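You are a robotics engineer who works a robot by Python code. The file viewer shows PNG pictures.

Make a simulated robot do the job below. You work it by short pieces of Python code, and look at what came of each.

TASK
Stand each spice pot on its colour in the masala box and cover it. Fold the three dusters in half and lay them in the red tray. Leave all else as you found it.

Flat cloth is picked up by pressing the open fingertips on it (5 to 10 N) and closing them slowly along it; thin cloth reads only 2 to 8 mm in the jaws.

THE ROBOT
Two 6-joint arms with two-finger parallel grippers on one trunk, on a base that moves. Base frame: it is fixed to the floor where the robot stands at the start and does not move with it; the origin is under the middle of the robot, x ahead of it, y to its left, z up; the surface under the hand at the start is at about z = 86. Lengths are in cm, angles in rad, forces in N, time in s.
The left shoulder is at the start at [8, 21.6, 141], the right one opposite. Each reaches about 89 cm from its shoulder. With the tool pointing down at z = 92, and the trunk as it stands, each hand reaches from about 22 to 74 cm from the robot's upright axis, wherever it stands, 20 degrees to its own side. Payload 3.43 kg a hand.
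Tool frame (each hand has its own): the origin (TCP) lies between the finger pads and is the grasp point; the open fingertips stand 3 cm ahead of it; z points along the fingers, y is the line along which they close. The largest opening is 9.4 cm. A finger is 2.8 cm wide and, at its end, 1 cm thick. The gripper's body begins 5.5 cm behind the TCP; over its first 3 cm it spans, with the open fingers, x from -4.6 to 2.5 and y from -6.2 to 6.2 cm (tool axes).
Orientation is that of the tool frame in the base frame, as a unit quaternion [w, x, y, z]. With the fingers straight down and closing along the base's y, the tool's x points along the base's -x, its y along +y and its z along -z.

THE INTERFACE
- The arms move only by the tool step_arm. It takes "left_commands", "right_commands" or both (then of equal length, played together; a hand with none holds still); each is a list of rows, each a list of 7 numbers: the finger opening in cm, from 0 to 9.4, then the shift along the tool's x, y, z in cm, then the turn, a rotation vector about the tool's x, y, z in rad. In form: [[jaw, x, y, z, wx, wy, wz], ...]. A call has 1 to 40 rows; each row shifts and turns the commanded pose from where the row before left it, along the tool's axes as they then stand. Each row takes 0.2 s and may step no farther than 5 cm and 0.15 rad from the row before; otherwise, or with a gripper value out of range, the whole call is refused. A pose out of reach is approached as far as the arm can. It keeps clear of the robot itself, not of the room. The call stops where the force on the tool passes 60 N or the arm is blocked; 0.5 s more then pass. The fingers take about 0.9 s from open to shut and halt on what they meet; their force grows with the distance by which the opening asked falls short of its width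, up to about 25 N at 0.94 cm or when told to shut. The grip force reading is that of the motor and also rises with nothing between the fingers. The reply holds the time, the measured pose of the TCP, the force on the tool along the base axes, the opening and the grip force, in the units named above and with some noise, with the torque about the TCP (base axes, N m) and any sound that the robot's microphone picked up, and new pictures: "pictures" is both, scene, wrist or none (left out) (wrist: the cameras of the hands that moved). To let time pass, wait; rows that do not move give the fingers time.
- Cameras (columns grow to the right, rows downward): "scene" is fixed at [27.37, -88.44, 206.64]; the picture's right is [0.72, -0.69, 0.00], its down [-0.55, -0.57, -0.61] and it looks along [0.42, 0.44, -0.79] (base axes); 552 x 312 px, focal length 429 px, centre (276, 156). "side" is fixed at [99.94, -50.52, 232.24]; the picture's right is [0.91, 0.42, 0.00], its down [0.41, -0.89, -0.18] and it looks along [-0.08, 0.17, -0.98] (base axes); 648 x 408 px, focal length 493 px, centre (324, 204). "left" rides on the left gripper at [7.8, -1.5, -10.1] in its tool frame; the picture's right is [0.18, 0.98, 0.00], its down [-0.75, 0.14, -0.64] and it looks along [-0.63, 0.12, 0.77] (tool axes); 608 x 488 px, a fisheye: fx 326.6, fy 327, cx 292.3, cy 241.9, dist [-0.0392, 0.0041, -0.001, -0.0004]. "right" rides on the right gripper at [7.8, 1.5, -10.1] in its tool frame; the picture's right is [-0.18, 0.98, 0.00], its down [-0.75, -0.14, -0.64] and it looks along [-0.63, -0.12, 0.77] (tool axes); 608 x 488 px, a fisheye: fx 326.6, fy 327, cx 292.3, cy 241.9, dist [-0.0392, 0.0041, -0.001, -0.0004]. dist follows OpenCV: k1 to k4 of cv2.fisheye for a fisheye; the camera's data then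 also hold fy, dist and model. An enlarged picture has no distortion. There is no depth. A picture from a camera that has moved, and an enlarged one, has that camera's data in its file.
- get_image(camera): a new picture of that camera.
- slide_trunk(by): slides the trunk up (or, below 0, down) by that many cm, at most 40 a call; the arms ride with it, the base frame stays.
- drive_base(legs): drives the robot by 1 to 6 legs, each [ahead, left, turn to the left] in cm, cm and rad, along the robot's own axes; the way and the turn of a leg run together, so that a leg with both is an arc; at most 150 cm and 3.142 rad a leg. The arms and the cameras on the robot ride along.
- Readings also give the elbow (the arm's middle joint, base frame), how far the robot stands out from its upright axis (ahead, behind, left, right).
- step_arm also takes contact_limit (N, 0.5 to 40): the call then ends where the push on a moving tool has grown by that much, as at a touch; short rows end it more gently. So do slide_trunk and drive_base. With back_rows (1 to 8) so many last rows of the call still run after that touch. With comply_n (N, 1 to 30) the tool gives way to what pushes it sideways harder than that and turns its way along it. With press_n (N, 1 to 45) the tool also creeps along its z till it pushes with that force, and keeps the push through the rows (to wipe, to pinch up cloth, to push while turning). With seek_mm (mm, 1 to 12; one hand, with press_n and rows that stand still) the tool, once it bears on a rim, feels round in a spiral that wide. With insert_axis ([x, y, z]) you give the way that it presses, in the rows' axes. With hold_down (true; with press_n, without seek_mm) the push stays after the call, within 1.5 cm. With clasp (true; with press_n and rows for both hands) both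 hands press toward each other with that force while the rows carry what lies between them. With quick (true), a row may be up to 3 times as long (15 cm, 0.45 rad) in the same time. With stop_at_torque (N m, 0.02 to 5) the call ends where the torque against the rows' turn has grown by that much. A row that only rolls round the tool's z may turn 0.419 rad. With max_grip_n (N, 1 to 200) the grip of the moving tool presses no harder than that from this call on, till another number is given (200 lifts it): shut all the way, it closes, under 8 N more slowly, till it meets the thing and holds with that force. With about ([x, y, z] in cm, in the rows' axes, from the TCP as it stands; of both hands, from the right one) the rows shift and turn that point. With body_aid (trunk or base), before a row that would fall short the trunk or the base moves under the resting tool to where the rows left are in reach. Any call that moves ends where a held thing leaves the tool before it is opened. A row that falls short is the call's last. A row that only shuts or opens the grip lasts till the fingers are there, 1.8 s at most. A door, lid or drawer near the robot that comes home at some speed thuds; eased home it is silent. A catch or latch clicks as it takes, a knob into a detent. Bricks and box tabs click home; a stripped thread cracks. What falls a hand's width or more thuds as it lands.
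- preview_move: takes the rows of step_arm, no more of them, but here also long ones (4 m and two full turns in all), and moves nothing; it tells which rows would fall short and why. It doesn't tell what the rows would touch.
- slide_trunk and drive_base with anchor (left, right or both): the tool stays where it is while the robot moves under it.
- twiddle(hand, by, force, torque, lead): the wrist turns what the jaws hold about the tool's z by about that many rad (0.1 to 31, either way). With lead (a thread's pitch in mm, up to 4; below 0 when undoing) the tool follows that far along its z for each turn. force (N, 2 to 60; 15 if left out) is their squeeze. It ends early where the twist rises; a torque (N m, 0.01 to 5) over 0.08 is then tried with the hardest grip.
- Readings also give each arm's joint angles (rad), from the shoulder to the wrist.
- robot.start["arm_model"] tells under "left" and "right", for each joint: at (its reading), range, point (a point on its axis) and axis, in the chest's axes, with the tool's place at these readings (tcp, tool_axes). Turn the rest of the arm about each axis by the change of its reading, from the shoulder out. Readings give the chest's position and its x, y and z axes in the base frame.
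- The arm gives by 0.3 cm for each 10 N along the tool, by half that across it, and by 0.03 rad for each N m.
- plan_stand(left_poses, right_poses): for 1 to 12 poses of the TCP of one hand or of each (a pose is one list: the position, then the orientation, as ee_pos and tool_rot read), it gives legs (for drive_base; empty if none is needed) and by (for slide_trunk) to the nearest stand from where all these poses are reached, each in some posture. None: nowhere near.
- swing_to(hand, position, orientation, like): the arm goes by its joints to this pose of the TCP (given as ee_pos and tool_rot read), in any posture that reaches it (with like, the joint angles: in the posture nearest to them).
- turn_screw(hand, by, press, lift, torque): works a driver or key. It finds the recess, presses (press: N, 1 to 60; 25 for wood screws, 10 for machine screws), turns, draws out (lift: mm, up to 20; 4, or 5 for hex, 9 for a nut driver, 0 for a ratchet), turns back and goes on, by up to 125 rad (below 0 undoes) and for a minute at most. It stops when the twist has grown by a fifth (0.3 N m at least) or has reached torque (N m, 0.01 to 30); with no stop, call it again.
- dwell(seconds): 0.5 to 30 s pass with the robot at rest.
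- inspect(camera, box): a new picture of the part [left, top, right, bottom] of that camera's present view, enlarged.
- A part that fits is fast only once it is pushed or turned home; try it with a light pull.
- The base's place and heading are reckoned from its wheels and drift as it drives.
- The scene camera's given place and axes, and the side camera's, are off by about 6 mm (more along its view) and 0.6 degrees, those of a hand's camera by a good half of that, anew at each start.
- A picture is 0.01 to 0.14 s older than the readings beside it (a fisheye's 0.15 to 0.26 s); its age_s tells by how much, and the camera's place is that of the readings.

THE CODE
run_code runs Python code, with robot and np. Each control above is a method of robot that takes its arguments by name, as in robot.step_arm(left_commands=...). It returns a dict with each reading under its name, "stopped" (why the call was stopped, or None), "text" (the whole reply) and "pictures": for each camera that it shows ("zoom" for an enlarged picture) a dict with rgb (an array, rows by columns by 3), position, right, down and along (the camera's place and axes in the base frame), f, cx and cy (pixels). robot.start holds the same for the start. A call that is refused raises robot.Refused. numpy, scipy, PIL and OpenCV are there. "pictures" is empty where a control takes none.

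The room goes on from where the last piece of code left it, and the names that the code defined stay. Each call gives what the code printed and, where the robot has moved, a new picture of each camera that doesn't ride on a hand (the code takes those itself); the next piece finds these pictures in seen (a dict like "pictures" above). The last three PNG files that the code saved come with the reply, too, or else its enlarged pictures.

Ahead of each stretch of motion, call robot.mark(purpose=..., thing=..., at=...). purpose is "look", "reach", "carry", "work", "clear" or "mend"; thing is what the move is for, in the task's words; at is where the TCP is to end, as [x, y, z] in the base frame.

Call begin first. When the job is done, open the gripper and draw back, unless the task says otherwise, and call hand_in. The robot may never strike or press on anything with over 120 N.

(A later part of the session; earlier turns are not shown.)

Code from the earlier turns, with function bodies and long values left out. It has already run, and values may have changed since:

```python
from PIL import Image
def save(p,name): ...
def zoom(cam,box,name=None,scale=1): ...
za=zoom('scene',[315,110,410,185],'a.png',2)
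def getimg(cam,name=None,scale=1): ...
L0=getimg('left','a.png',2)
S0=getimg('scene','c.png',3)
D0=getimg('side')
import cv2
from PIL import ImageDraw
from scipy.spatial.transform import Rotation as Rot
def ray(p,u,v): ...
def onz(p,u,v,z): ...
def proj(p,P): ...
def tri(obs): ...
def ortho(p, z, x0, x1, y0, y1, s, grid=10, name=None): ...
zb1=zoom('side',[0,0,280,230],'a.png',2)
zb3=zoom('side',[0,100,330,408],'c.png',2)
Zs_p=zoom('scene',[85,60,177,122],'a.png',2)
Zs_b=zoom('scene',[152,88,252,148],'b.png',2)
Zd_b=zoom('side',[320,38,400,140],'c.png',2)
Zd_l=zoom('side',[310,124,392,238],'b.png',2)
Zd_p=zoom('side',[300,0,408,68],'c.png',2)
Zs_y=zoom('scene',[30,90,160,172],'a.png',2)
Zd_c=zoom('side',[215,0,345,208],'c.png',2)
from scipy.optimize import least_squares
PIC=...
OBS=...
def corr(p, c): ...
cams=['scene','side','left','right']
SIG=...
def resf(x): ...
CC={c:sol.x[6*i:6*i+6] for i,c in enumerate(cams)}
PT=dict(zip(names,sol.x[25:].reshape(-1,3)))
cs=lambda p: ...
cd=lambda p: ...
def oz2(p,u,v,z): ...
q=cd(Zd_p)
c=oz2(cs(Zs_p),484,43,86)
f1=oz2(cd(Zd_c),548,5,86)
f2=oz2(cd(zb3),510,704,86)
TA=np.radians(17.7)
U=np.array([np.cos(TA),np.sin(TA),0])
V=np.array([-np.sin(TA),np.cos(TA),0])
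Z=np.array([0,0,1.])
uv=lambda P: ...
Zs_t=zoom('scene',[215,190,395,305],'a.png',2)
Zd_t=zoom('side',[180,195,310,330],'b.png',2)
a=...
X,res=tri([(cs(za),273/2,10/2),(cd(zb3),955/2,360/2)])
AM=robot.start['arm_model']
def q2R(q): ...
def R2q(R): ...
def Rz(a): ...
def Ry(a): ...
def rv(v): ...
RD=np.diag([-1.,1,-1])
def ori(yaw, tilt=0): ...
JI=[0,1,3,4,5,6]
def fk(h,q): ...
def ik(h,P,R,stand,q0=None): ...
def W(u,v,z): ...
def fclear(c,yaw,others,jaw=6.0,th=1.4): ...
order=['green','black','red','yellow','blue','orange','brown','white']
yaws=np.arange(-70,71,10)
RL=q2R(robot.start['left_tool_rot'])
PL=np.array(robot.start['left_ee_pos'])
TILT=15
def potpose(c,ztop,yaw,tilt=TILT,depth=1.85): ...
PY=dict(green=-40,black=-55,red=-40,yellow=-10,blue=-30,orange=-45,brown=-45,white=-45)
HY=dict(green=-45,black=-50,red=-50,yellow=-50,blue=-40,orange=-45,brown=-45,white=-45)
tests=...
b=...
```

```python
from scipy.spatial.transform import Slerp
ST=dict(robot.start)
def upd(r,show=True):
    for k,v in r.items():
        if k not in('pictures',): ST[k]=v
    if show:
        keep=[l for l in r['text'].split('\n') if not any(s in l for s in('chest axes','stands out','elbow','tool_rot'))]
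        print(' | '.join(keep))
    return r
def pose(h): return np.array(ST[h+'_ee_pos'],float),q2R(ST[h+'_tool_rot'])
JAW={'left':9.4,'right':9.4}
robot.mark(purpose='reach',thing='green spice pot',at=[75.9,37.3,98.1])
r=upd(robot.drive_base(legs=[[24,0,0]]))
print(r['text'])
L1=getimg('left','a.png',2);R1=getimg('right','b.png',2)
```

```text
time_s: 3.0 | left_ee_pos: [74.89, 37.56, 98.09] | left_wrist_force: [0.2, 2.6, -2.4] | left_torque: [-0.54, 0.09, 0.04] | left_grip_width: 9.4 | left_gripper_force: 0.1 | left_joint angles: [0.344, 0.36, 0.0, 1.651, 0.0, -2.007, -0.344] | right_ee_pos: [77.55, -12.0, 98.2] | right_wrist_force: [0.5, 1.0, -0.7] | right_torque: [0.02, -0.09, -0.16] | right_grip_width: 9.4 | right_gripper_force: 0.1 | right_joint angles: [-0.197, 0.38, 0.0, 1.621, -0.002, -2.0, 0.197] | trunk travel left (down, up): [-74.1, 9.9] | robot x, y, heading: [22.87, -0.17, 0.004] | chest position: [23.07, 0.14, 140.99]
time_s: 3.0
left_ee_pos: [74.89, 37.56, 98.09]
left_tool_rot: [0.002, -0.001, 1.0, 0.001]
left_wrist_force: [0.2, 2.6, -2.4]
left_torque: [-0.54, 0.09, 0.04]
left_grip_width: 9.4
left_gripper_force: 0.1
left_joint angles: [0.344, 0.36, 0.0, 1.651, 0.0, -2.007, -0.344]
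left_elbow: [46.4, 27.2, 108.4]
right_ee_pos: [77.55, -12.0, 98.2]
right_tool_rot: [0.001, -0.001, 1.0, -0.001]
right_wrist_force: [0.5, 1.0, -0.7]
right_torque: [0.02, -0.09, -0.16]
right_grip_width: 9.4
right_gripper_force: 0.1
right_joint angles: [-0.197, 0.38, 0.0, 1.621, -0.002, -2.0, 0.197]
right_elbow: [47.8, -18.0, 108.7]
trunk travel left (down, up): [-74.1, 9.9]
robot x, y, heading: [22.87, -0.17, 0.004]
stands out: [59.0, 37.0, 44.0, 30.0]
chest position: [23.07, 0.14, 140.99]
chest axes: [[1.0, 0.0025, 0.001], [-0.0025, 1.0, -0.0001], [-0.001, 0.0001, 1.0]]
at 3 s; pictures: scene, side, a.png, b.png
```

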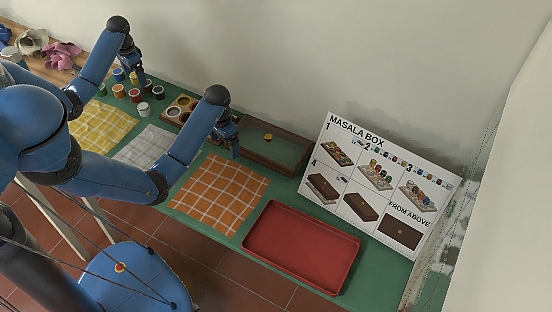

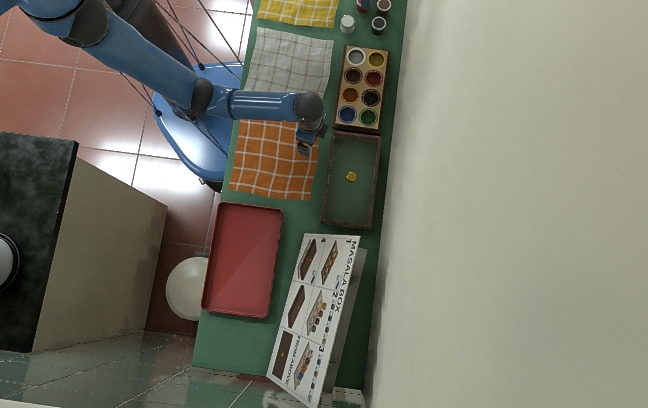

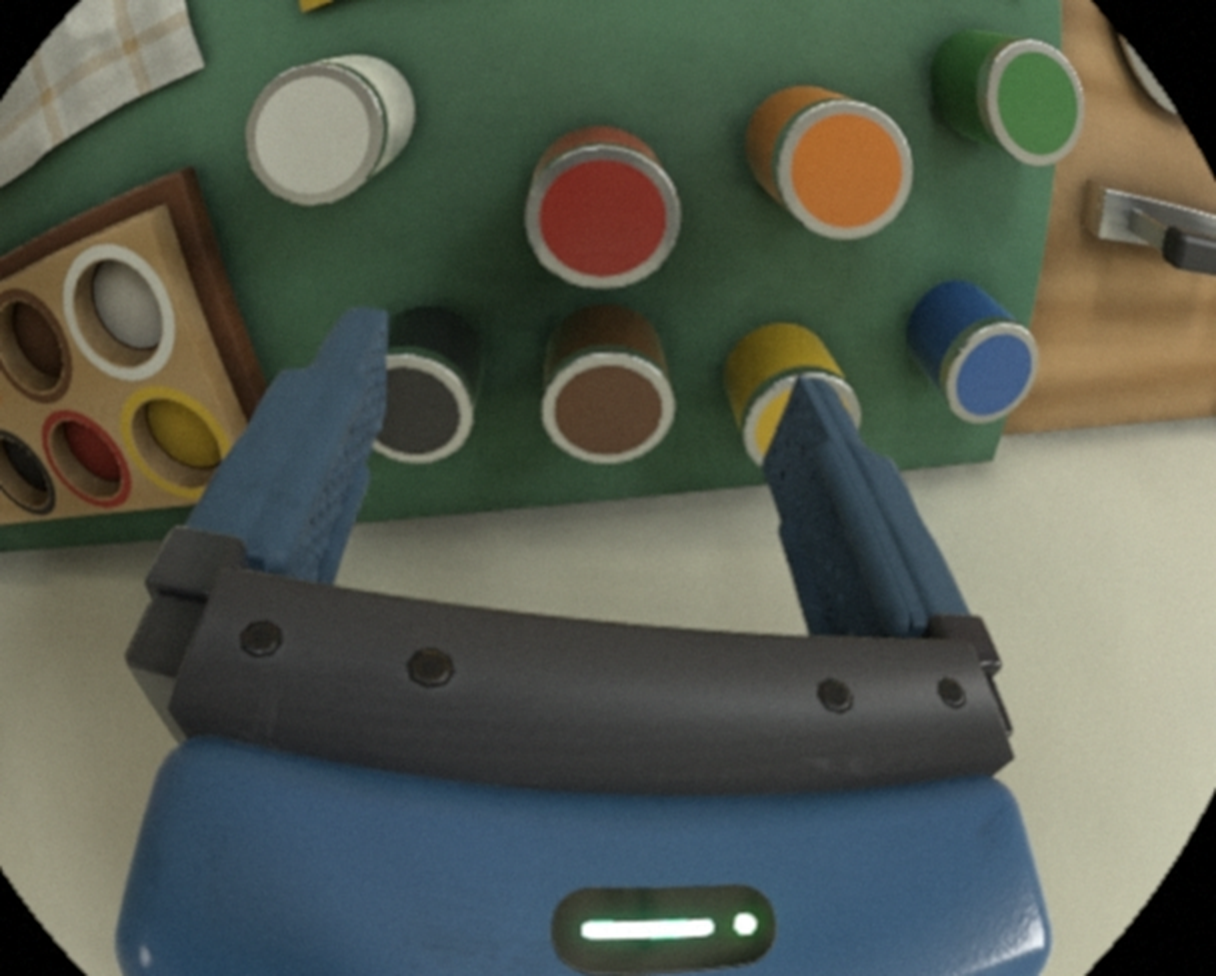

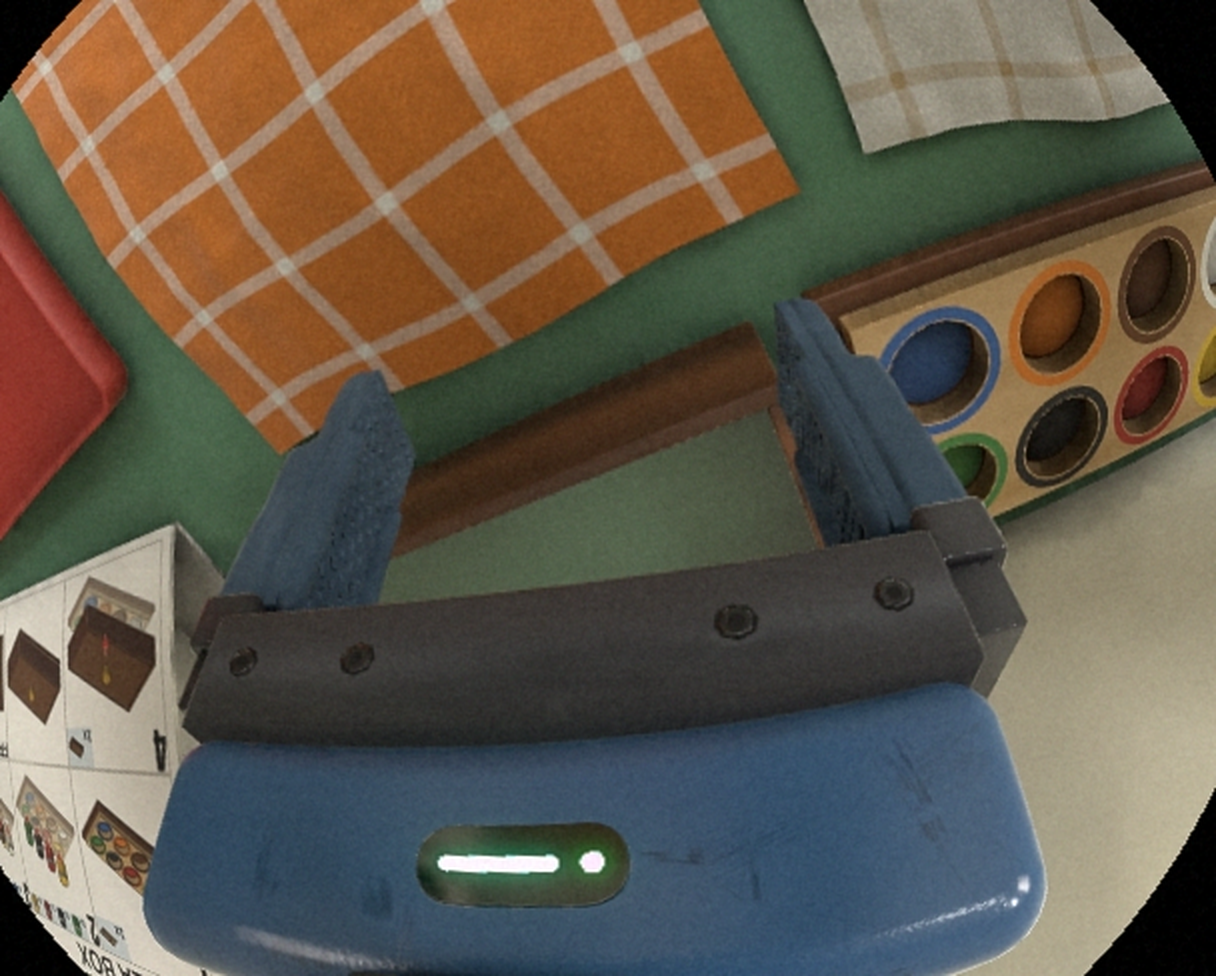

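```python
from scipy.ndimage import map_coordinates, gaussian_filter1d
def sample(p,P):
    w=proj(p,P); im=p['rgb'].astype(float)
    return np.stack([map_coordinates(im[...,c],[w[...,1]-.5,w[...,0]-.5],order=1,mode='nearest') for c in range(3)],-1)
def fitcirc(p,c,r,win=.35,angs=None,fixr=False):
    c=np.array(c,float); a=np.radians(np.arange(0,360,4) if angs is None else angs); D=np.stack([np.cos(a),np.sin(a),0*a],-1); r0=r
    for w in (win,.22,.16):
        rs=r+np.linspace(-w,w,41); P=c+D[:,None]*rs[None,:,None]
        g=np.linalg.norm(gaussian_filter1d(sample(p,P),.035/(rs[1]-rs[0]),axis=1,order=1,mode='nearest'),axis=-1)
        k=g.argmax(1); ok=(k>1)&(k<39)&(g.max(1)>.3*np.median(g.max(1))); E=(c+D*rs[k][:,None])[ok,:2]
        s=least_squares(lambda x:np.linalg.norm(E-x[:2],axis=1)-(r0 if fixr else x[2]),[c[0],c[1],r],loss='cauchy',f_scale=.03)
        c[:2]=s.x[:2]; r=r0 if fixr else s.x[2]
    return c,r,(np.abs(s.fun)<.05).sum()/len(a)
cl=lambda p:corr(p,CC['left']); cr=lambda p:corr(p,CC['right'])
for n,(u,v) in dict(p_white=(312,139),p_red=(603,218),p_orange=(847,170),p_green=(1037,103),p_black=(412,410),p_brown=(608,409),p_blue=(994,374),h_white=(119,312),h_yellow=(177,441),h_red=(87,458)).items():
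    c0=oz2(cl(L1),u,v,PT[n][2]); c,r,f=fitcirc(cl(L1),c0,1.8 if n[0]=='p' else 3.0,.25)
    print(n,c0-PT[n],c-PT[n],round(r,3),round(f,2))
for n,(u,v) in dict(h_blue=(937,368),h_orange=(1059,323),h_brown=(1158,283),h_black=(1062,437),h_red=(1151,394)).items():
    c0=oz2(cr(R1),u,v,PT[n][2]); c,r,f=fitcirc(cr(R1),c0,3.0,.25)
    print(n,c0-PT[n],c-PT[n],round(r,3),round(f,2))
for n in order:
    print(n,[ (np.round(c-PT[k+n],2),round(r,3),round(f,2)) for k,p,rr in (('p_',cs(Zs_p),1.8),('h_',cs(Zs_b),3),('h_',cd(Zd_b),3)) for c,r,f in [fitcirc(p,PT[k+n],rr,.25)]])
for i in range(3):
    r=robot.get_image(camera='left');print(r['pictures']['left']['position'],r['pictures']['left']['along']*100,[k for k in r])
```

```text
p_white [-0.17  0.19  0.  ] [-0.27  0.13  0.  ] 1.793 1.0
p_red [-0.29  0.03  0.  ] [-0.24  0.04  0.  ] 1.768 1.0
p_orange [-0.26 -0.04  0.  ] [-0.22  0.03  0.  ] 1.762 1.0
p_green [-0.1  -0.11  0.  ] [-0.13 -0.    0.  ] 1.759 1.0
p_black [-0.42  0.16  0.  ] [-0.29  0.05  0.  ] 1.761 0.7
p_brown [-0.38 -0.03  0.  ] [-0.27  0.01  0.  ] 1.77 1.0
p_blue [-0.31 -0.17  0.  ] [-0.24 -0.07  0.  ] 1.758 1.0
h_white [-0.34  0.12  0.  ] [-0.19 -0.1   0.  ] 3.024 1.0
h_yellow [-0.44  0.11  0.  ] [-0.78  0.21  0.  ] 2.955 0.42
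h_red [-0.43  0.24  0.  ] [-0.18 -0.04  0.  ] 2.979 0.92
h_blue [-0.5  -0.35  0.  ] [-0.65 -0.31  0.  ] 2.747 0.44
h_orange [-0.29 -0.39  0.  ] [-0.15 -0.14  0.  ] 2.987 0.91
h_brown [-0.35 -0.34  0.  ] [-0.17 -0.18  0.  ] 2.975 0.98
h_black [-0.29 -0.29  0.  ] [-0.14 -0.12  0.  ] 2.983 0.94
h_red [-0.34 -0.39  0.  ] [-0.13 -0.11  0.  ] 2.982 0.9
green [(array([ 0.02, -0.03,  0.  ]), np.float64(1.79), np.float64(0.99)), (array([0.01, 0.01, 0.  ]), np.float64(2.982), np.float64(1.0)), (array([ 0.01, -0.01,  0.  ]), np.float64(2.982), np.float64(1.0))]
black [(array([-0.03, -0.07,  0.  ]), np.float64(1.786), np.float64(1.0)), (array([0.01, 0.01, 0.  ]), np.float64(2.976), np.float64(1.0)), (array([ 0.02, -0.01,  0.  ]), np.float64(2.978), np.float64(1.0))]
red [(array([-0.01, -0.04,  0.  ]), np.float64(1.787), np.float64(1.0)), (array([0.  , 0.01, 0.  ]), np.float64(2.981), np.float64(1.0)), (array([ 0.02, -0.01,  0.  ]), np.float64(2.979), np.float64(1.0))]
yellow [(array([-0.02,  0.05,  0.  ]), np.float64(1.785), np.float64(0.98)), (array([0.02, 0.01, 0.  ]), np.float64(2.991), np.float64(0.98)), (array([ 0.01, -0.03,  0.  ]), np.float64(2.991), np.float64(1.0))]
blue [(array([0., 0., 0.]), np.float64(1.786), np.float64(1.0)), (array([ 0.01, -0.  ,  0.  ]), np.float64(2.98), np.float64(1.0)), (array([ 0.02, -0.01,  0.  ]), np.float64(2.977), np.float64(1.0))]
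orange [(array([-0.02, -0.04,  0.  ]), np.float64(1.785), np.float64(1.0)), (array([0.02, 0.01, 0.  ]), np.float64(2.985), np.float64(1.0)), (array([ 0.01, -0.  ,  0.  ]), np.float64(2.981), np.float64(1.0))]
brown [(array([-0.  ,  0.01,  0.  ]), np.float64(1.789), np.float64(1.0)), (array([-0.01, -0.03,  0.  ]), np.float64(2.984), np.float64(1.0)), (array([ 0.02, -0.01,  0.  ]), np.float64(2.979), np.float64(1.0))]
white [(array([-0.05, -0.05,  0.  ]), np.float64(1.797), np.float64(1.0)), (array([0.02, 0.01, 0.  ]), np.float64(2.991), np.float64(1.0)), (array([-0.01, -0.02,  0.  ]), np.float64(2.996), np.float64(1.0))]
[ 67.14  36.01 108.12] [ 63.33  12.17 -76.42] ['stopped', 'text', 'taken', 'pictures']
[ 67.14  36.01 108.12] [ 63.33  12.17 -76.42] ['stopped', 'text', 'taken', 'pictures']
[ 67.14  36.01 108.12] [ 63.33  12.17 -76.42] ['stopped', 'text', 'taken', 'pictures']
at 3 s; pictures: none, as the robot has not moved
```

```python
def dense(wps,rad):
    # wps: list of (P,R,jaw); rounded corners; returns dense samples
    P=np.array([w[0] for w in wps],float); n=len(P); sl=Slerp(np.arange(n),Rot.from_matrix(np.array([w[1] for w in wps]))); J=[w[2] for w in wps]
    L=np.maximum(np.linalg.norm(np.diff(P,axis=0),axis=1),1e-6); t=np.linspace(0,n-1,(n-1)*100+1)
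    X=np.stack([np.interp(t,np.arange(n),P[:,k]) for k in range(3)],1)
    for i in range(1,n-1):
        ri=rad[i-1] if hasattr(rad,'__len__') else rad
        a=min(.5,ri/L[i-1]); b=min(.5,ri/L[i])
        if a<=0: continue
        m=(t>i-a)&(t<i+b); s=np.where(t[m]<i,(t[m]-i+a)/a/2,.5+(t[m]-i)/b/2)[:,None]
        A=P[i]+(P[i-1]-P[i])*a; B=P[i]+(P[i+1]-P[i])*b
        X[m]=(1-s)**2*A+2*s*(1-s)*P[i]+s**2*B
    return t,X,sl,J
def plan(paths,v=4.,w=.13,rad=2.,ramp=2,nmin=1,start=None):
    D={};cost=0
    for h,wp in paths.items():
        P0,R0_=pose(h) if start is None else start[h]
        t,X,sl,J=dense([(P0,R0_,JAW[h])]+list(wp),rad); Rs=sl(t)
        c=np.r_[0,np.cumsum(np.maximum(np.maximum(np.linalg.norm(np.diff(X,axis=0),axis=1)/v,(Rs[:-1].inv()*Rs[1:]).magnitude()/w),1e-6))]
        D[h]=[t,X,sl,J,c]; cost=max(cost,c[-1])
    hs=list(D)
    if len(hs)==2 and len(D[hs[0]][0])==len(D[hs[1]][0]):
        c=np.r_[0,np.cumsum(np.maximum(np.diff(D[hs[0]][4]),np.diff(D[hs[1]][4])))]; cost=c[-1]
        for h in hs: D[h][4]=c
    n=nmin
    while True:
        i=np.arange(n); sp=np.minimum(1,np.minimum(i+1,n-i)/(ramp+1))
        if sp.sum()>=cost: break
        n+=1
    fr=np.r_[0,np.cumsum(sp)]/sp.sum(); rows={};poses={}
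    for h,(t,X,sl,J,c) in D.items():
        tt=np.clip(np.interp(fr*c[-1],c,t),0,t[-1]); Ps=np.stack([np.interp(tt,t,X[:,k]) for k in range(3)],1); Rs=sl(tt).as_matrix()
        rows[h]=[[float(J[int(np.ceil(tt[k+1]-1e-9))])]+list(map(float,Rs[k].T@(Ps[k+1]-Ps[k])))+list(map(float,Rot.from_matrix(Rs[k].T@Rs[k+1]).as_rotvec())) for k in range(n)]
        poses[h]=list(zip(Ps,Rs))
    return rows,poses
def stand():
    c=ST['chest position'];a=ST['chest axes'][0]; return (c[0],c[1],np.arctan2(a[1],a[0]),c[2])
def check(poses,st=None):
    for h,ps in poses.items():
        q=ST[h+'_joint angles'];o=[]
        for P,R in ps:
            q,e,m,pt=ik(h,P,R,st or stand(),q);o.append((e,m,q[3],pt[2][2]))
        o=np.array(o);print(h,len(ps)-1,'rows; err %.2f margin %.3f (after first %.3f) elbow %.2f..%.2f elbow z %.0f'%(o[:,0].max(),o[:,1].min(),o[1:,1].min(),o[:,2].min(),o[:,2].max(),o[:,3].min()),q)
def go(paths,extra=None,pre=None,kw={},show=True,**k):
    rows,poses=plan(paths,**k)
    for h in rows:
        if pre: rows[h]=[[j,0,0,0,0,0,0] for j in pre]+rows[h]
        if extra: rows[h]+=[[j,0,0,0,0,0,0] for j in extra]
    n=len(next(iter(rows.values())))
    for i in range(0,n,40):
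        r=upd(robot.step_arm(**{h+'_commands':rows[h][i:i+40] for h in rows},**kw),False)
        if r['stopped']: break
    for h in rows:
        JAW[h]=rows[h][-1][0]; P,R=pose(h); Pt,Rt=poses[h][-1]
        if show: print(h,'t',ST['time_s'],'at',P,'err',P-Pt,np.degrees(Rot.from_matrix(R@Rt.T).as_rotvec()),'jaw',ST[h+'_grip_width'],ST[h+'_gripper_force'],'F',ST[h+'_wrist_force'],'chest',ST['chest position'])
    other=[l for l in r['text'].split('\n') if not l.startswith(('left_','right_','time_s','trunk travel','robot x','stands out','chest'))]
    if other or r['stopped']: print('!!',r['stopped'],other)
    return r
OFF=np.array([-.22,-.03,0])
Pg,Rg=potpose(PT['p_green']+OFF,90,PY['green'])
paths={'left':[(Pg+4*Z,Rg,6.2)],'right':[(W(52,-34,98),ori(-5,15),9.4)]}
rows,poses=plan(paths);check(poses)
print(robot.preview_move(left_commands=rows['left'],right_commands=rows['right'])['text'])
robot.mark(purpose='reach',thing='green spice pot',at=Pg.tolist())
go(paths)
L2=getimg('left','a.png',2);R2=getimg('right')
```

```text
left 7 rows; err 0.00 margin 0.001 (after first 0.011) elbow 1.65..1.80 elbow z 106 [ 0.83  0.18  0.    1.78  0.26 -1.86 -1.13]
right 7 rows; err 0.00 margin -0.000 (after first -0.000) elbow 1.62..2.35 elbow z 105 [-0.15 -0.25  0.    2.35  0.02 -1.84 -0.06]
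every row is in reach
left t 4.9 at [63.65 49.96 94.97] err [ 0.14 -0.05 -0.08] [ 0.08  0.23 -0.03] jaw 6.19 0.1 F [0.4, 0.3, 0.6] chest [23.26, 0.13, 140.99]
right t 4.9 at [ 60.   -16.58  98.03] err [0.12 0.   0.03] [ 0.3   0.13 -0.16] jaw 9.4 0.1 F [-0.7, 0.9, -1.7] chest [23.26, 0.13, 140.99]
!! None ["left joints allow a turn about the tool's z of: [1.745, -4.014]", "right joints allow a turn about the tool's z of: [2.967, -2.793]"]
at 5 s; pictures: scene, side, a.png
```

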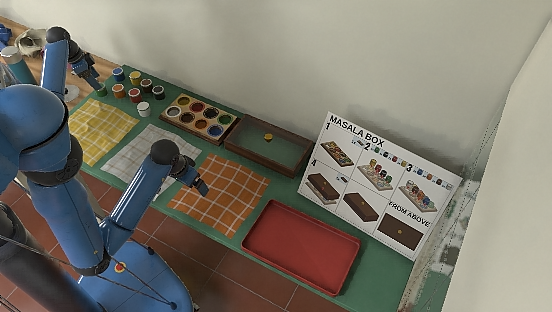

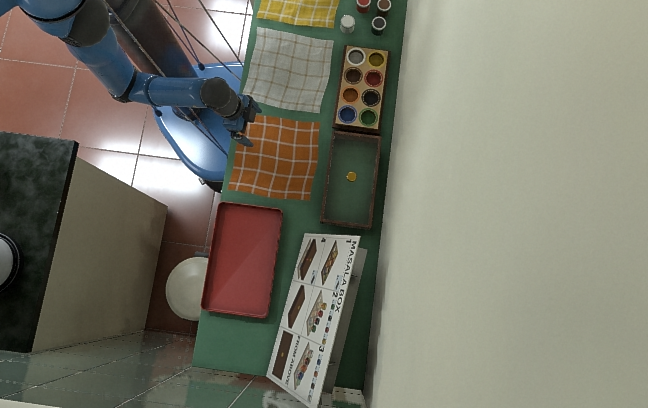

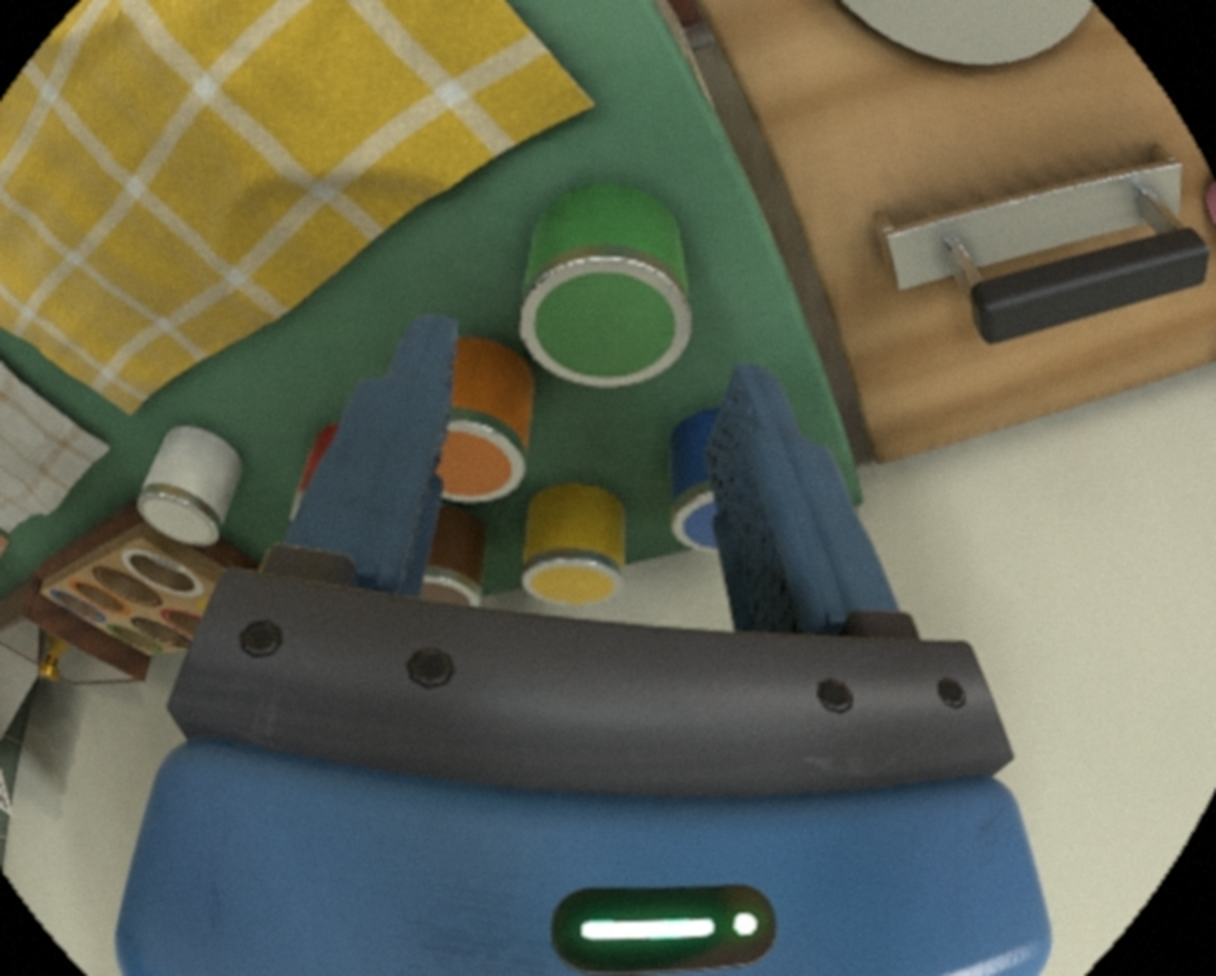

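```python
PIC.update(L1=(L1,'left'),R1=(R1,'right'),L2=(L2,'left'))
def addcirc(n,k,r,guess=None,minf=.5):
    p,c=PIC[k]; q=corr(p,CC[c]); c0=PT[n]+(OFF if k[0] in 'LR' else 0) if guess is None else oz2(q,*guess,PT[n][2])
    cc,rr,f=fitcirc(q,c0,r,.25)
    if f>minf: OBS.setdefault(n,{})[k]=tuple(2*proj(q,cc))
    return cc-PT[n],round(rr,3),round(f,2)
for n in order:
    addcirc('p_'+n,'Zs_p',1.79);addcirc('h_'+n,'Zs_b',2.98);addcirc('h_'+n,'Zd_b',2.98)
    if n!='yellow': addcirc('p_'+n,'L1',1.77)
for n in('white','black','brown'): print(addcirc('p_'+n,'Zd_p',1.79))
for n in('white','red','yellow'): print(addcirc('h_'+n,'L1',2.98))
for n in('blue','orange','brown','black','red'): print(addcirc('h_'+n,'R1',2.98))
print(addcirc('p_green','L2',1.78,(606,327)),addcirc('p_yellow','L2',1.78,(573,583)),addcirc('p_orange','L2',1.78,(468,464)))
for n,k,w in [('gFL','L1',(204,67)),('yFR','L1',(303,12)),('bNL','L1',(165,205)),('yFR','L2',(132,414)),('gFL','L2',(109,448)),('y54','L2',(322,192)),('y53','L2',(236,277)),('y52','L2',(165,325)),('y43','L2',(75,259)),('oFL','R1',(799,191)),('gFR','R1',(865,152)),('oFR','R1',(280,455))]:
    if n!='y43' and n[:2]!='y5': OBS[n][k]=w
for n in('y54','y53','y52','y43','y42'): print(n,2*proj(cl(L2),PT[n]+OFF))
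def overlay(p,lines,name,scale=2):
    im=Image.fromarray(p['rgb'].astype(np.uint8));im=im.resize((im.width*scale,im.height*scale),Image.LANCZOS);d=ImageDraw.Draw(im)
    for L in lines: d.line([tuple(k) for k in proj(p,np.array(L))*scale],fill=(255,0,255))
    im.save(name)
def fingers(h):
    P,R=pose(h);j=ST[h+'_grip_width']/2;out=[]
    for s in(-1,1):
        out.append([P+R@np.array(k) for k in[(1.4,s*(j+.9),0),(1.4,s*(j+.9),3),(-1.4,s*(j+.9),3),(-1.4,s*(j+.9),0)]])
    return out
def circ(c,r,R=np.eye(3)): a=np.linspace(0,2*np.pi,60);return c+r*np.stack([np.cos(a),np.sin(a),0*a],1)@R.T
def zat(cam,P,k=6):
    p={'scene':cs(S0),'side':cd(D0)}[cam];H,Wd=p['rgb'].shape[:2];u,v=proj(p,P);w,h=Wd/k/2,H/k/2
    u=np.clip(u,w,Wd-w);v=np.clip(v,h,H-h)
    return corr(zoom(cam,[int(u-w),int(v-h),int(u+w),int(v+h)]),CC[cam])
z1=zat('scene',pose('left')[0]);overlay(z1,fingers('left'),'a.png')
z2=zat('scene',pose('right')[0]);overlay(z2,fingers('right'),'b.png')
z3=zat('side',pose('right')[0]);overlay(z3,fingers('right'),'c.png')
```

```text
(array([0.01, 0.  , 0.  ]), np.float64(1.798), np.float64(1.0))
(array([ 0.02, -0.04,  0.  ]), np.float64(1.788), np.float64(1.0))
(array([0.  , 0.01, 0.  ]), np.float64(1.792), np.float64(0.81))
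(array([-0.19, -0.1 ,  0.  ]), np.float64(3.024), np.float64(0.99))
(array([-0.18, -0.04,  0.  ]), np.float64(2.979), np.float64(0.92))
(array([-0.15, -0.09,  0.  ]), np.float64(3.015), np.float64(0.74))
(array([-0.17, -0.16,  0.  ]), np.float64(2.977), np.float64(0.69))
(array([-0.15, -0.14,  0.  ]), np.float64(2.986), np.float64(0.93))
(array([-0.16, -0.18,  0.  ]), np.float64(2.975), np.float64(0.97))
(array([-0.14, -0.12,  0.  ]), np.float64(2.982), np.float64(0.94))
(array([-0.14, -0.11,  0.  ]), np.float64(2.981), np.float64(0.87))
(array([-0.09,  0.29,  0.  ]), np.float64(1.745), np.float64(1.0)) (array([-0.88,  0.45,  0.  ]), np.float64(2.007), np.float64(0.48)) (array([-0.43,  0.6 ,  0.  ]), np.float64(1.972), np.float64(0.4))
y54 [320.49 186.62]
y53 [233.23 274.24]
y52 [160.2  321.87]
y43 [131.79 183.1 ]
y42 [ 67.26 257.52]
at 5 s; pictures: a.png, b.png, c.png
```

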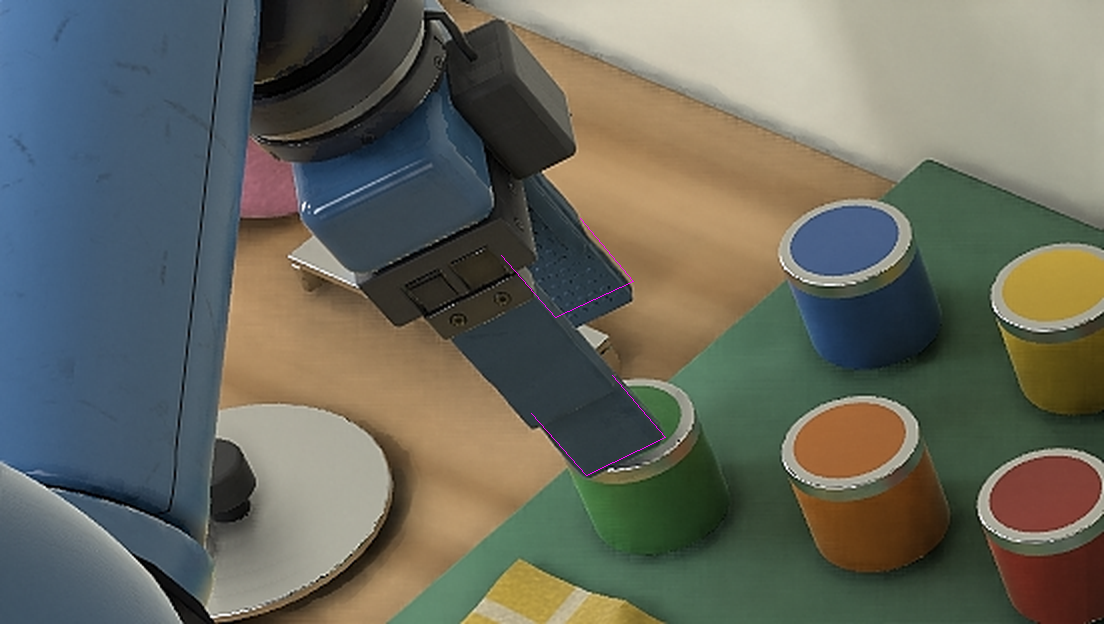

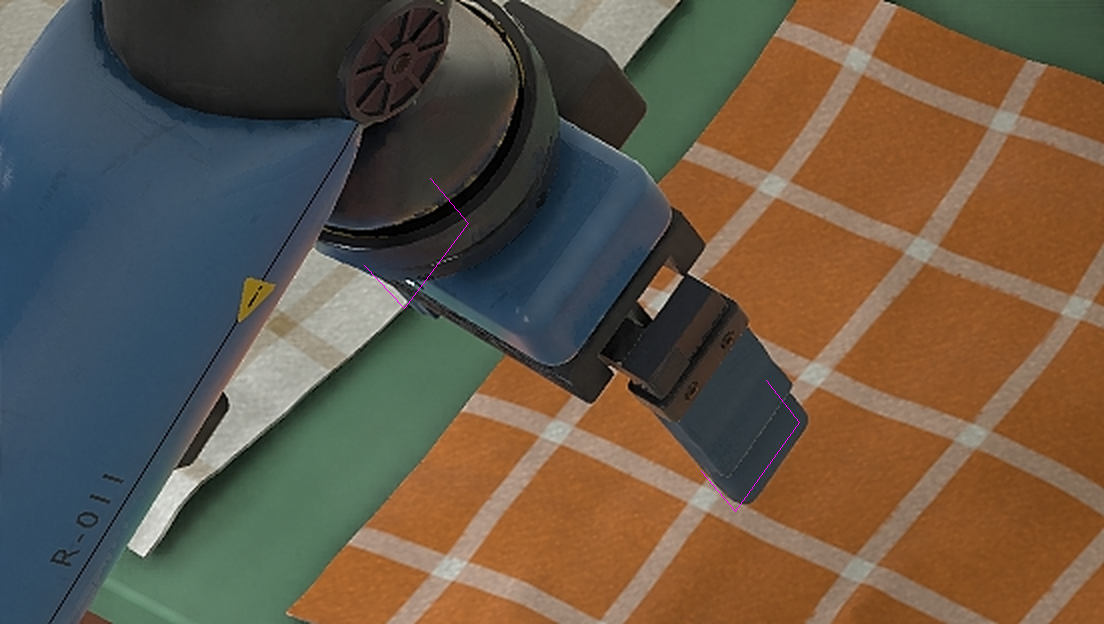

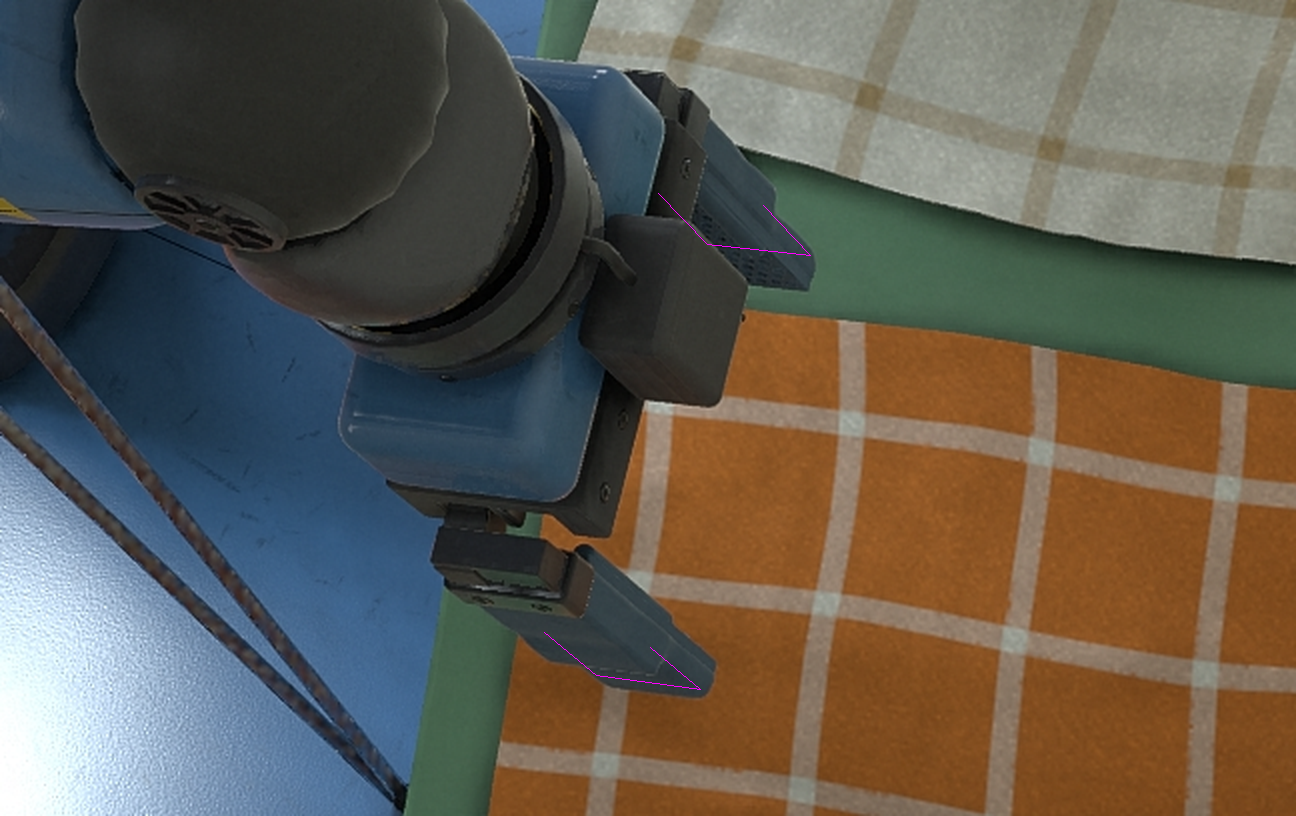

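```python
for n,w in dict(y54=(322,192),y53=(236,277),y52=(165,325),y43=(136,186),y42=(75,259)).items(): OBS[n]['L2']=w
def uncorr(q,c):
    N=np.stack([q['right'],q['down'],q['along']],1); M=N@Rot.from_rotvec(c[3:]).as_matrix().T; p=dict(q)
    p['right'],p['down'],p['along']=M[:,0],M[:,1],M[:,2]; p['position']=q['position']-M@c[:3]; return p
def tipmid(h,s=-1):
    P,R=pose(h);return P+R@np.array([0,s*(ST[h+'_grip_width']/2+.9),3])
KN=[(uncorr(z1,CC['scene']),'scene',tipmid('left'),(627,456)),(uncorr(z2,CC['scene']),'scene',tipmid('right'),(778,466)),(uncorr(z3,CC['side']),'side',tipmid('right'),(660,692))]
from scipy.sparse import lil_matrix
def BA():
    global CC
    names=[n for n in OBS if len(OBS[n])>1]; wk=[k for k in PIC if k[0] in 'LR']; nb=24+3+3+3*len(wk)
    byp={k:([i for i,n in enumerate(names) if k in OBS[n]],np.array([OBS[n][k] for n in names if k in OBS[n]])/2,np.array([.35 if n[1]=='_' else .8 for n in names if k in OBS[n]])) for k in PIC}
    g=lambda f:[i for i,n in enumerate(names) if f(n)]
    ic,ip,ih=g(lambda n:n[0] in 'oyg'),g(lambda n:n[:2]=='p_'),g(lambda n:n[:2]=='h_')
    def res(x):
        C={c:x[6*i:6*i+6] for i,c in enumerate(cams)}; X=x[nb:].reshape(-1,3); o=x[27:30]; ow=x[30:nb].reshape(-1,3)
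        r=[C[c]/SIG[c] for c in cams]+[o/[.5,.5,.005],ow.ravel()/.08,(X[ic,2]-x[24])/.25,(X[ip,2]-x[25])/.02,(X[ih,2]-x[26])/.02]
        for k,(p,c) in PIC.items():
            i,w,s=byp[k]
            if not len(i): continue
            Y=X[i]
            if k in('L0','R0'): Y=Y@Rz(o[2]).T+[o[0],o[1],0]
            if k in wk: Y=Y+ow[wk.index(k)]
            r.append(((proj(corr(p,C[c]),Y)-w)/s[:,None]).ravel())
        for p,c,P,w in KN: r.append((proj(corr(p,C[c]),P)-np.array(w)/2)/1.8)
        return np.concatenate(r)
    s=least_squares(res,np.r_[np.concatenate([CC[c] for c in cams]),86.3,90,88.7,np.zeros(nb-27),np.array([PT[n] for n in names]).ravel()],loss='soft_l1',x_scale='jac')
    CC={c:s.x[6*i:6*i+6] for i,c in enumerate(cams)}
    for c in cams: print(c,CC[c][:3],np.degrees(CC[c][3:]))
    print('z',s.x[24:27],'odo',s.x[27:29],s.x[29],dict(zip(wk,s.x[30:nb].reshape(-1,3))),'rms',np.sqrt(np.mean(s.fun**2)),np.abs(s.fun).max(),s.fun[-2*len(KN):])
    PT.update(zip(names,s.x[nb:].reshape(-1,3)))
BA(); OFF=np.zeros(3)
PT['p_yellow']=fitcirc(cs(Zs_p),oz2(cs(Zs_p),594,149,PT['p_red'][2]),1.79,.25)[0]
for n in PT:
    if n[1]=='_': print(n,PT[n])
print(fitcirc(cl(L2),PT['p_green'],1.78,.25),fitcirc(cl(L1),PT['p_red'],1.78,.25),fitcirc(cs(Zs_p),PT['p_red'],1.78,.25))
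# pot height from its lower rim in the scene picture
for zz in (85.6,85.8,86,86.2):
    print(zz,fitcirc(cs(Zs_p),[*PT['p_white'][:2],zz],2.2,.3,np.arange(185,315,4),True))
```

```text
scene [-0.23 -0.08  0.42] [0.03 0.18 0.08]
side [-0.11 -0.07  0.04] [-0.27 -0.28 -0.01]
left [-0.13 -0.15  0.07] [ 0.11 -0.02  0.58]
right [ 0.13  0.27 -0.38] [-0.11 -0.12  0.07]
z [86.51 90.05 88.81] odo [ 0.19 -0.14] 0.0022689535972037233 {'R0': array([-0.03,  0.03, -0.05]), 'L0': array([ 0.03, -0.03,  0.03]), 'L1': array([-0.04, -0.02,  0.03]), 'R1': array([ 0.02, -0.04,  0.02]), 'L2': array([ 0.05,  0.07, -0.03])} rms 0.543284689827474 5.8902273470555855 [ 0.25  0.49 -0.23 -0.41 -0.49 -0.45]
h_white [77.75 19.59 88.8 ]
h_yellow [83.88 21.39 88.8 ]
h_brown [79.55 13.45 88.8 ]
h_red [85.68 15.24 88.81]
h_orange [81.35  7.32 88.8 ]
h_black [87.48  9.13 88.81]
h_blue [83.15  1.19 88.81]
h_green [89.27  3.   88.81]
p_white [70.69 28.82 90.05]
p_black [79.86 32.33 90.06]
p_brown [78.75 38.94 90.05]
p_red [72.31 37.48 90.06]
p_orange [69.09 44.07 90.05]
p_green [64.24 49.89 90.05]
p_blue [74.15 52.71 90.05]
p_yellow [78.08 45.83 90.06]
(array([64.27, 49.97, 90.05]), np.float64(1.7647077228277708), np.float64(1.0)) (array([72.28, 37.47, 90.06]), np.float64(1.7778460199107864), np.float64(1.0)) (array([72.32, 37.48, 90.06]), np.float64(1.7849368082659915), np.float64(1.0))
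85.6 (array([70.98, 28.96, 85.6 ]), 2.2, np.float64(0.5151515151515151))
85.8 (array([70.86, 29.24, 85.8 ]), 2.2, np.float64(1.0))
86 (array([70.78, 29.05, 86.  ]), 2.2, np.float64(1.0))
86.2 (array([70.71, 28.86, 86.2 ]), 2.2, np.float64(1.0))
at 5 s; pictures: none, as the robot has not moved
```

```python
for zz in (87.0,87.2,87.4,87.6):
    print(zz,fitcirc(cs(Zs_b),[*PT['h_white'][:2],zz],2.4,.2,np.arange(10,120,4),True),PT['h_white'])
DEPTH=1.7; HP=3.85; ZTOP=90.05; ZPL=88.8
import builtins
_go=go
def go(paths,extra=None,pre=None,kw={},show=True,**k):
    rows,poses=plan(paths,**k)
    for h in rows:
        if pre: rows[h]=[[j,0,0,0,0,0,0] for j in pre]+rows[h]
        if extra: rows[h]+=[[j,0,0,0,0,0,0] for j in extra]
    n=len(next(iter(rows.values())))
    for i in range(0,n,40):
        r=upd(robot.step_arm(**{h+'_commands':rows[h][i:i+40] for h in rows},**kw),False)
        if r['stopped']: break
    for h in rows:
        JAW[h]=rows[h][-1][0]; P,R=pose(h); Pt,Rt=poses[h][-1]
        if show: print(h,'t',ST['time_s'],'at',P,'err',P-Pt,np.degrees(Rot.from_matrix(R@Rt.T).as_rotvec()),'jaw',ST[h+'_grip_width'],ST[h+'_gripper_force'],'F',ST[h+'_wrist_force'],'chest',ST['chest position'])
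    other=[l for l in r['text'].split('\n') if not l.startswith(('left_','right_','time_s','trunk travel','robot x','stands out','chest')) and 'joints allow' not in l]
    if other or r['stopped']: print('!!',r['stopped'],other)
    return r
n='green'
Pg,Rg=potpose(PT['p_'+n],ZTOP,PY[n],depth=DEPTH)
r=go({'left':[(Pg,Rg,6.2)]},v=2,ramp=1,extra=[0],kw=dict(max_grip_n=18))
P,R=pose('left'); HELD=R.T@(PT['p_'+n]-P); print('held',HELD)
L3=getimg('left','a.png',2)
assert 3.9<ST['left_grip_width']<4.7 and not r['stopped']
```

```text
87.0 (array([77.62, 19.67, 87.  ]), 2.4, np.float64(0.39285714285714285)) [77.75 19.59 88.8 ]
87.2 (array([77.77, 19.67, 87.2 ]), 2.4, np.float64(0.7857142857142857)) [77.75 19.59 88.8 ]
87.4 (array([77.68, 19.48, 87.4 ]), 2.4, np.float64(0.8214285714285714)) [77.75 19.59 88.8 ]
87.6 (array([77.59, 19.3 , 87.6 ]), 2.4, np.float64(0.7857142857142857)) [77.75 19.59 88.8 ]
left t 7.1 at [63.77 50.15 91.29] err [0.04 0.06 0.04] [-0.33 -0.06 -0.08] jaw 4.31 16.4 F [0.2, 0.8, 3.8] chest [23.26, 0.13, 140.99]
held [-0.19 -0.06  1.34]
at 7 s; pictures: scene, side, a.png
```

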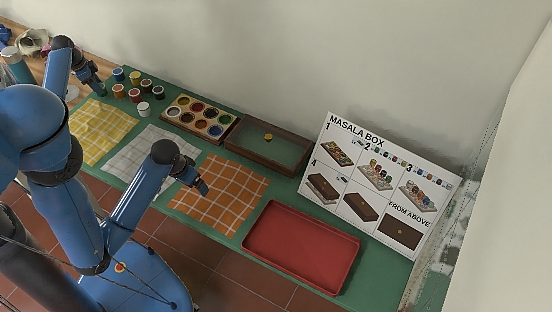

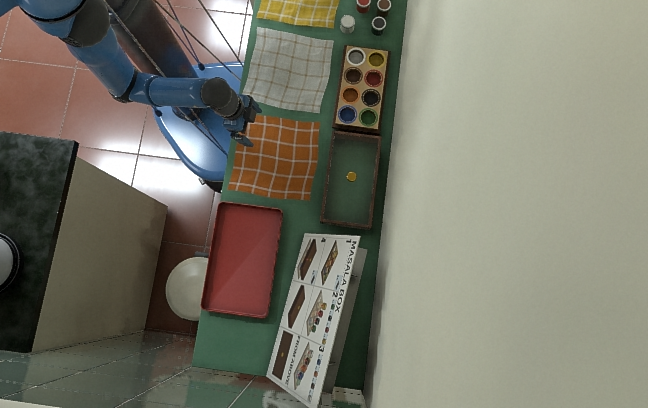

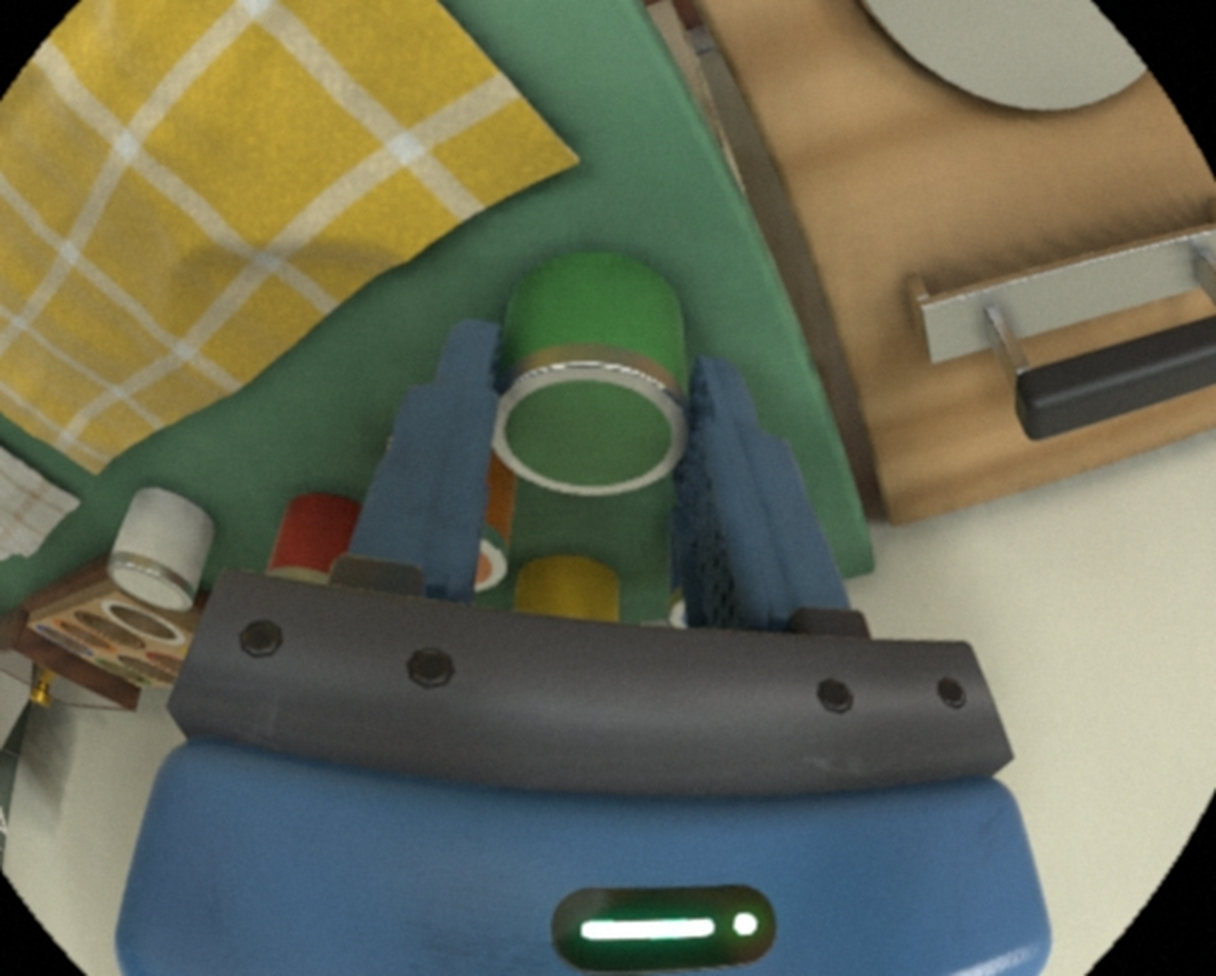

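```python
def heldfit(p):
    P,R=pose('left'); c,r,f=fitcirc(cl(p),P+R@HELD,1.77,.3); return R.T@(c-P),r,f,c
print(heldfit(L3))
HELD=heldfit(L3)[0]
ZSEAT=91.2
def carry(n,lift=5.8):
    P,R=pose('left'); Rp=ori(HY[n],TILT); Pp=np.r_[PT['h_'+n][:2],ZSEAT]-Rp@HELD
    robot.mark(purpose='carry',thing=n+' spice pot',at=Pp.tolist())
    zt=P[2]+lift
    paths={'left':[(np.r_[P[:2],zt],R,0),(np.r_[Pp[:2],zt],Rp,0),(Pp+2.2*Z,Rp,0)]}
    check(plan(paths,rad=1.5)[1])
    return go(paths,rad=1.5,v=3.8)
r=carry('green',6.2)
L4=getimg('left','a.png',2)
print(heldfit(L4),PT['h_green'])
z1=zat('scene',PT['h_green']+2*Z);z2=zat('side',PT['h_green']+2*Z)
P,R=pose('left');c=P+R@HELD
overlay(z1,fingers('left')+[circ(c,2.2),circ(c-HP*Z,2.2)],'b.png');overlay(z2,fingers('left')+[circ(c,2.2),circ(c-HP*Z,2.2)],'c.png')
```

```text
(array([-0.21, -0.05,  1.34]), np.float64(1.7713369434294055), np.float64(1.0), array([64.26, 49.88, 90.05]))
left 18 rows; err 0.00 margin 0.075 (after first 0.075) elbow 1.14..1.91 elbow z 106 [-0.3   0.59  0.    1.14  0.05 -1.47 -0.18]
left t 11.4 at [88.9   3.29 94.56] err [ 0.09 -0.01 -0.08] [ 0.06 -0.02  0.24] jaw 4.31 16.2 F [0.2, 1.6, -0.3] chest [23.27, 0.14, 140.99]
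(array([-0.23, -0.05,  1.35]), np.float64(1.765290447457488), np.float64(1.0), array([89.39,  2.99, 93.32])) [89.27  3.   88.81]
at 11 s; pictures: scene, side, a.png, b.png, c.png
```

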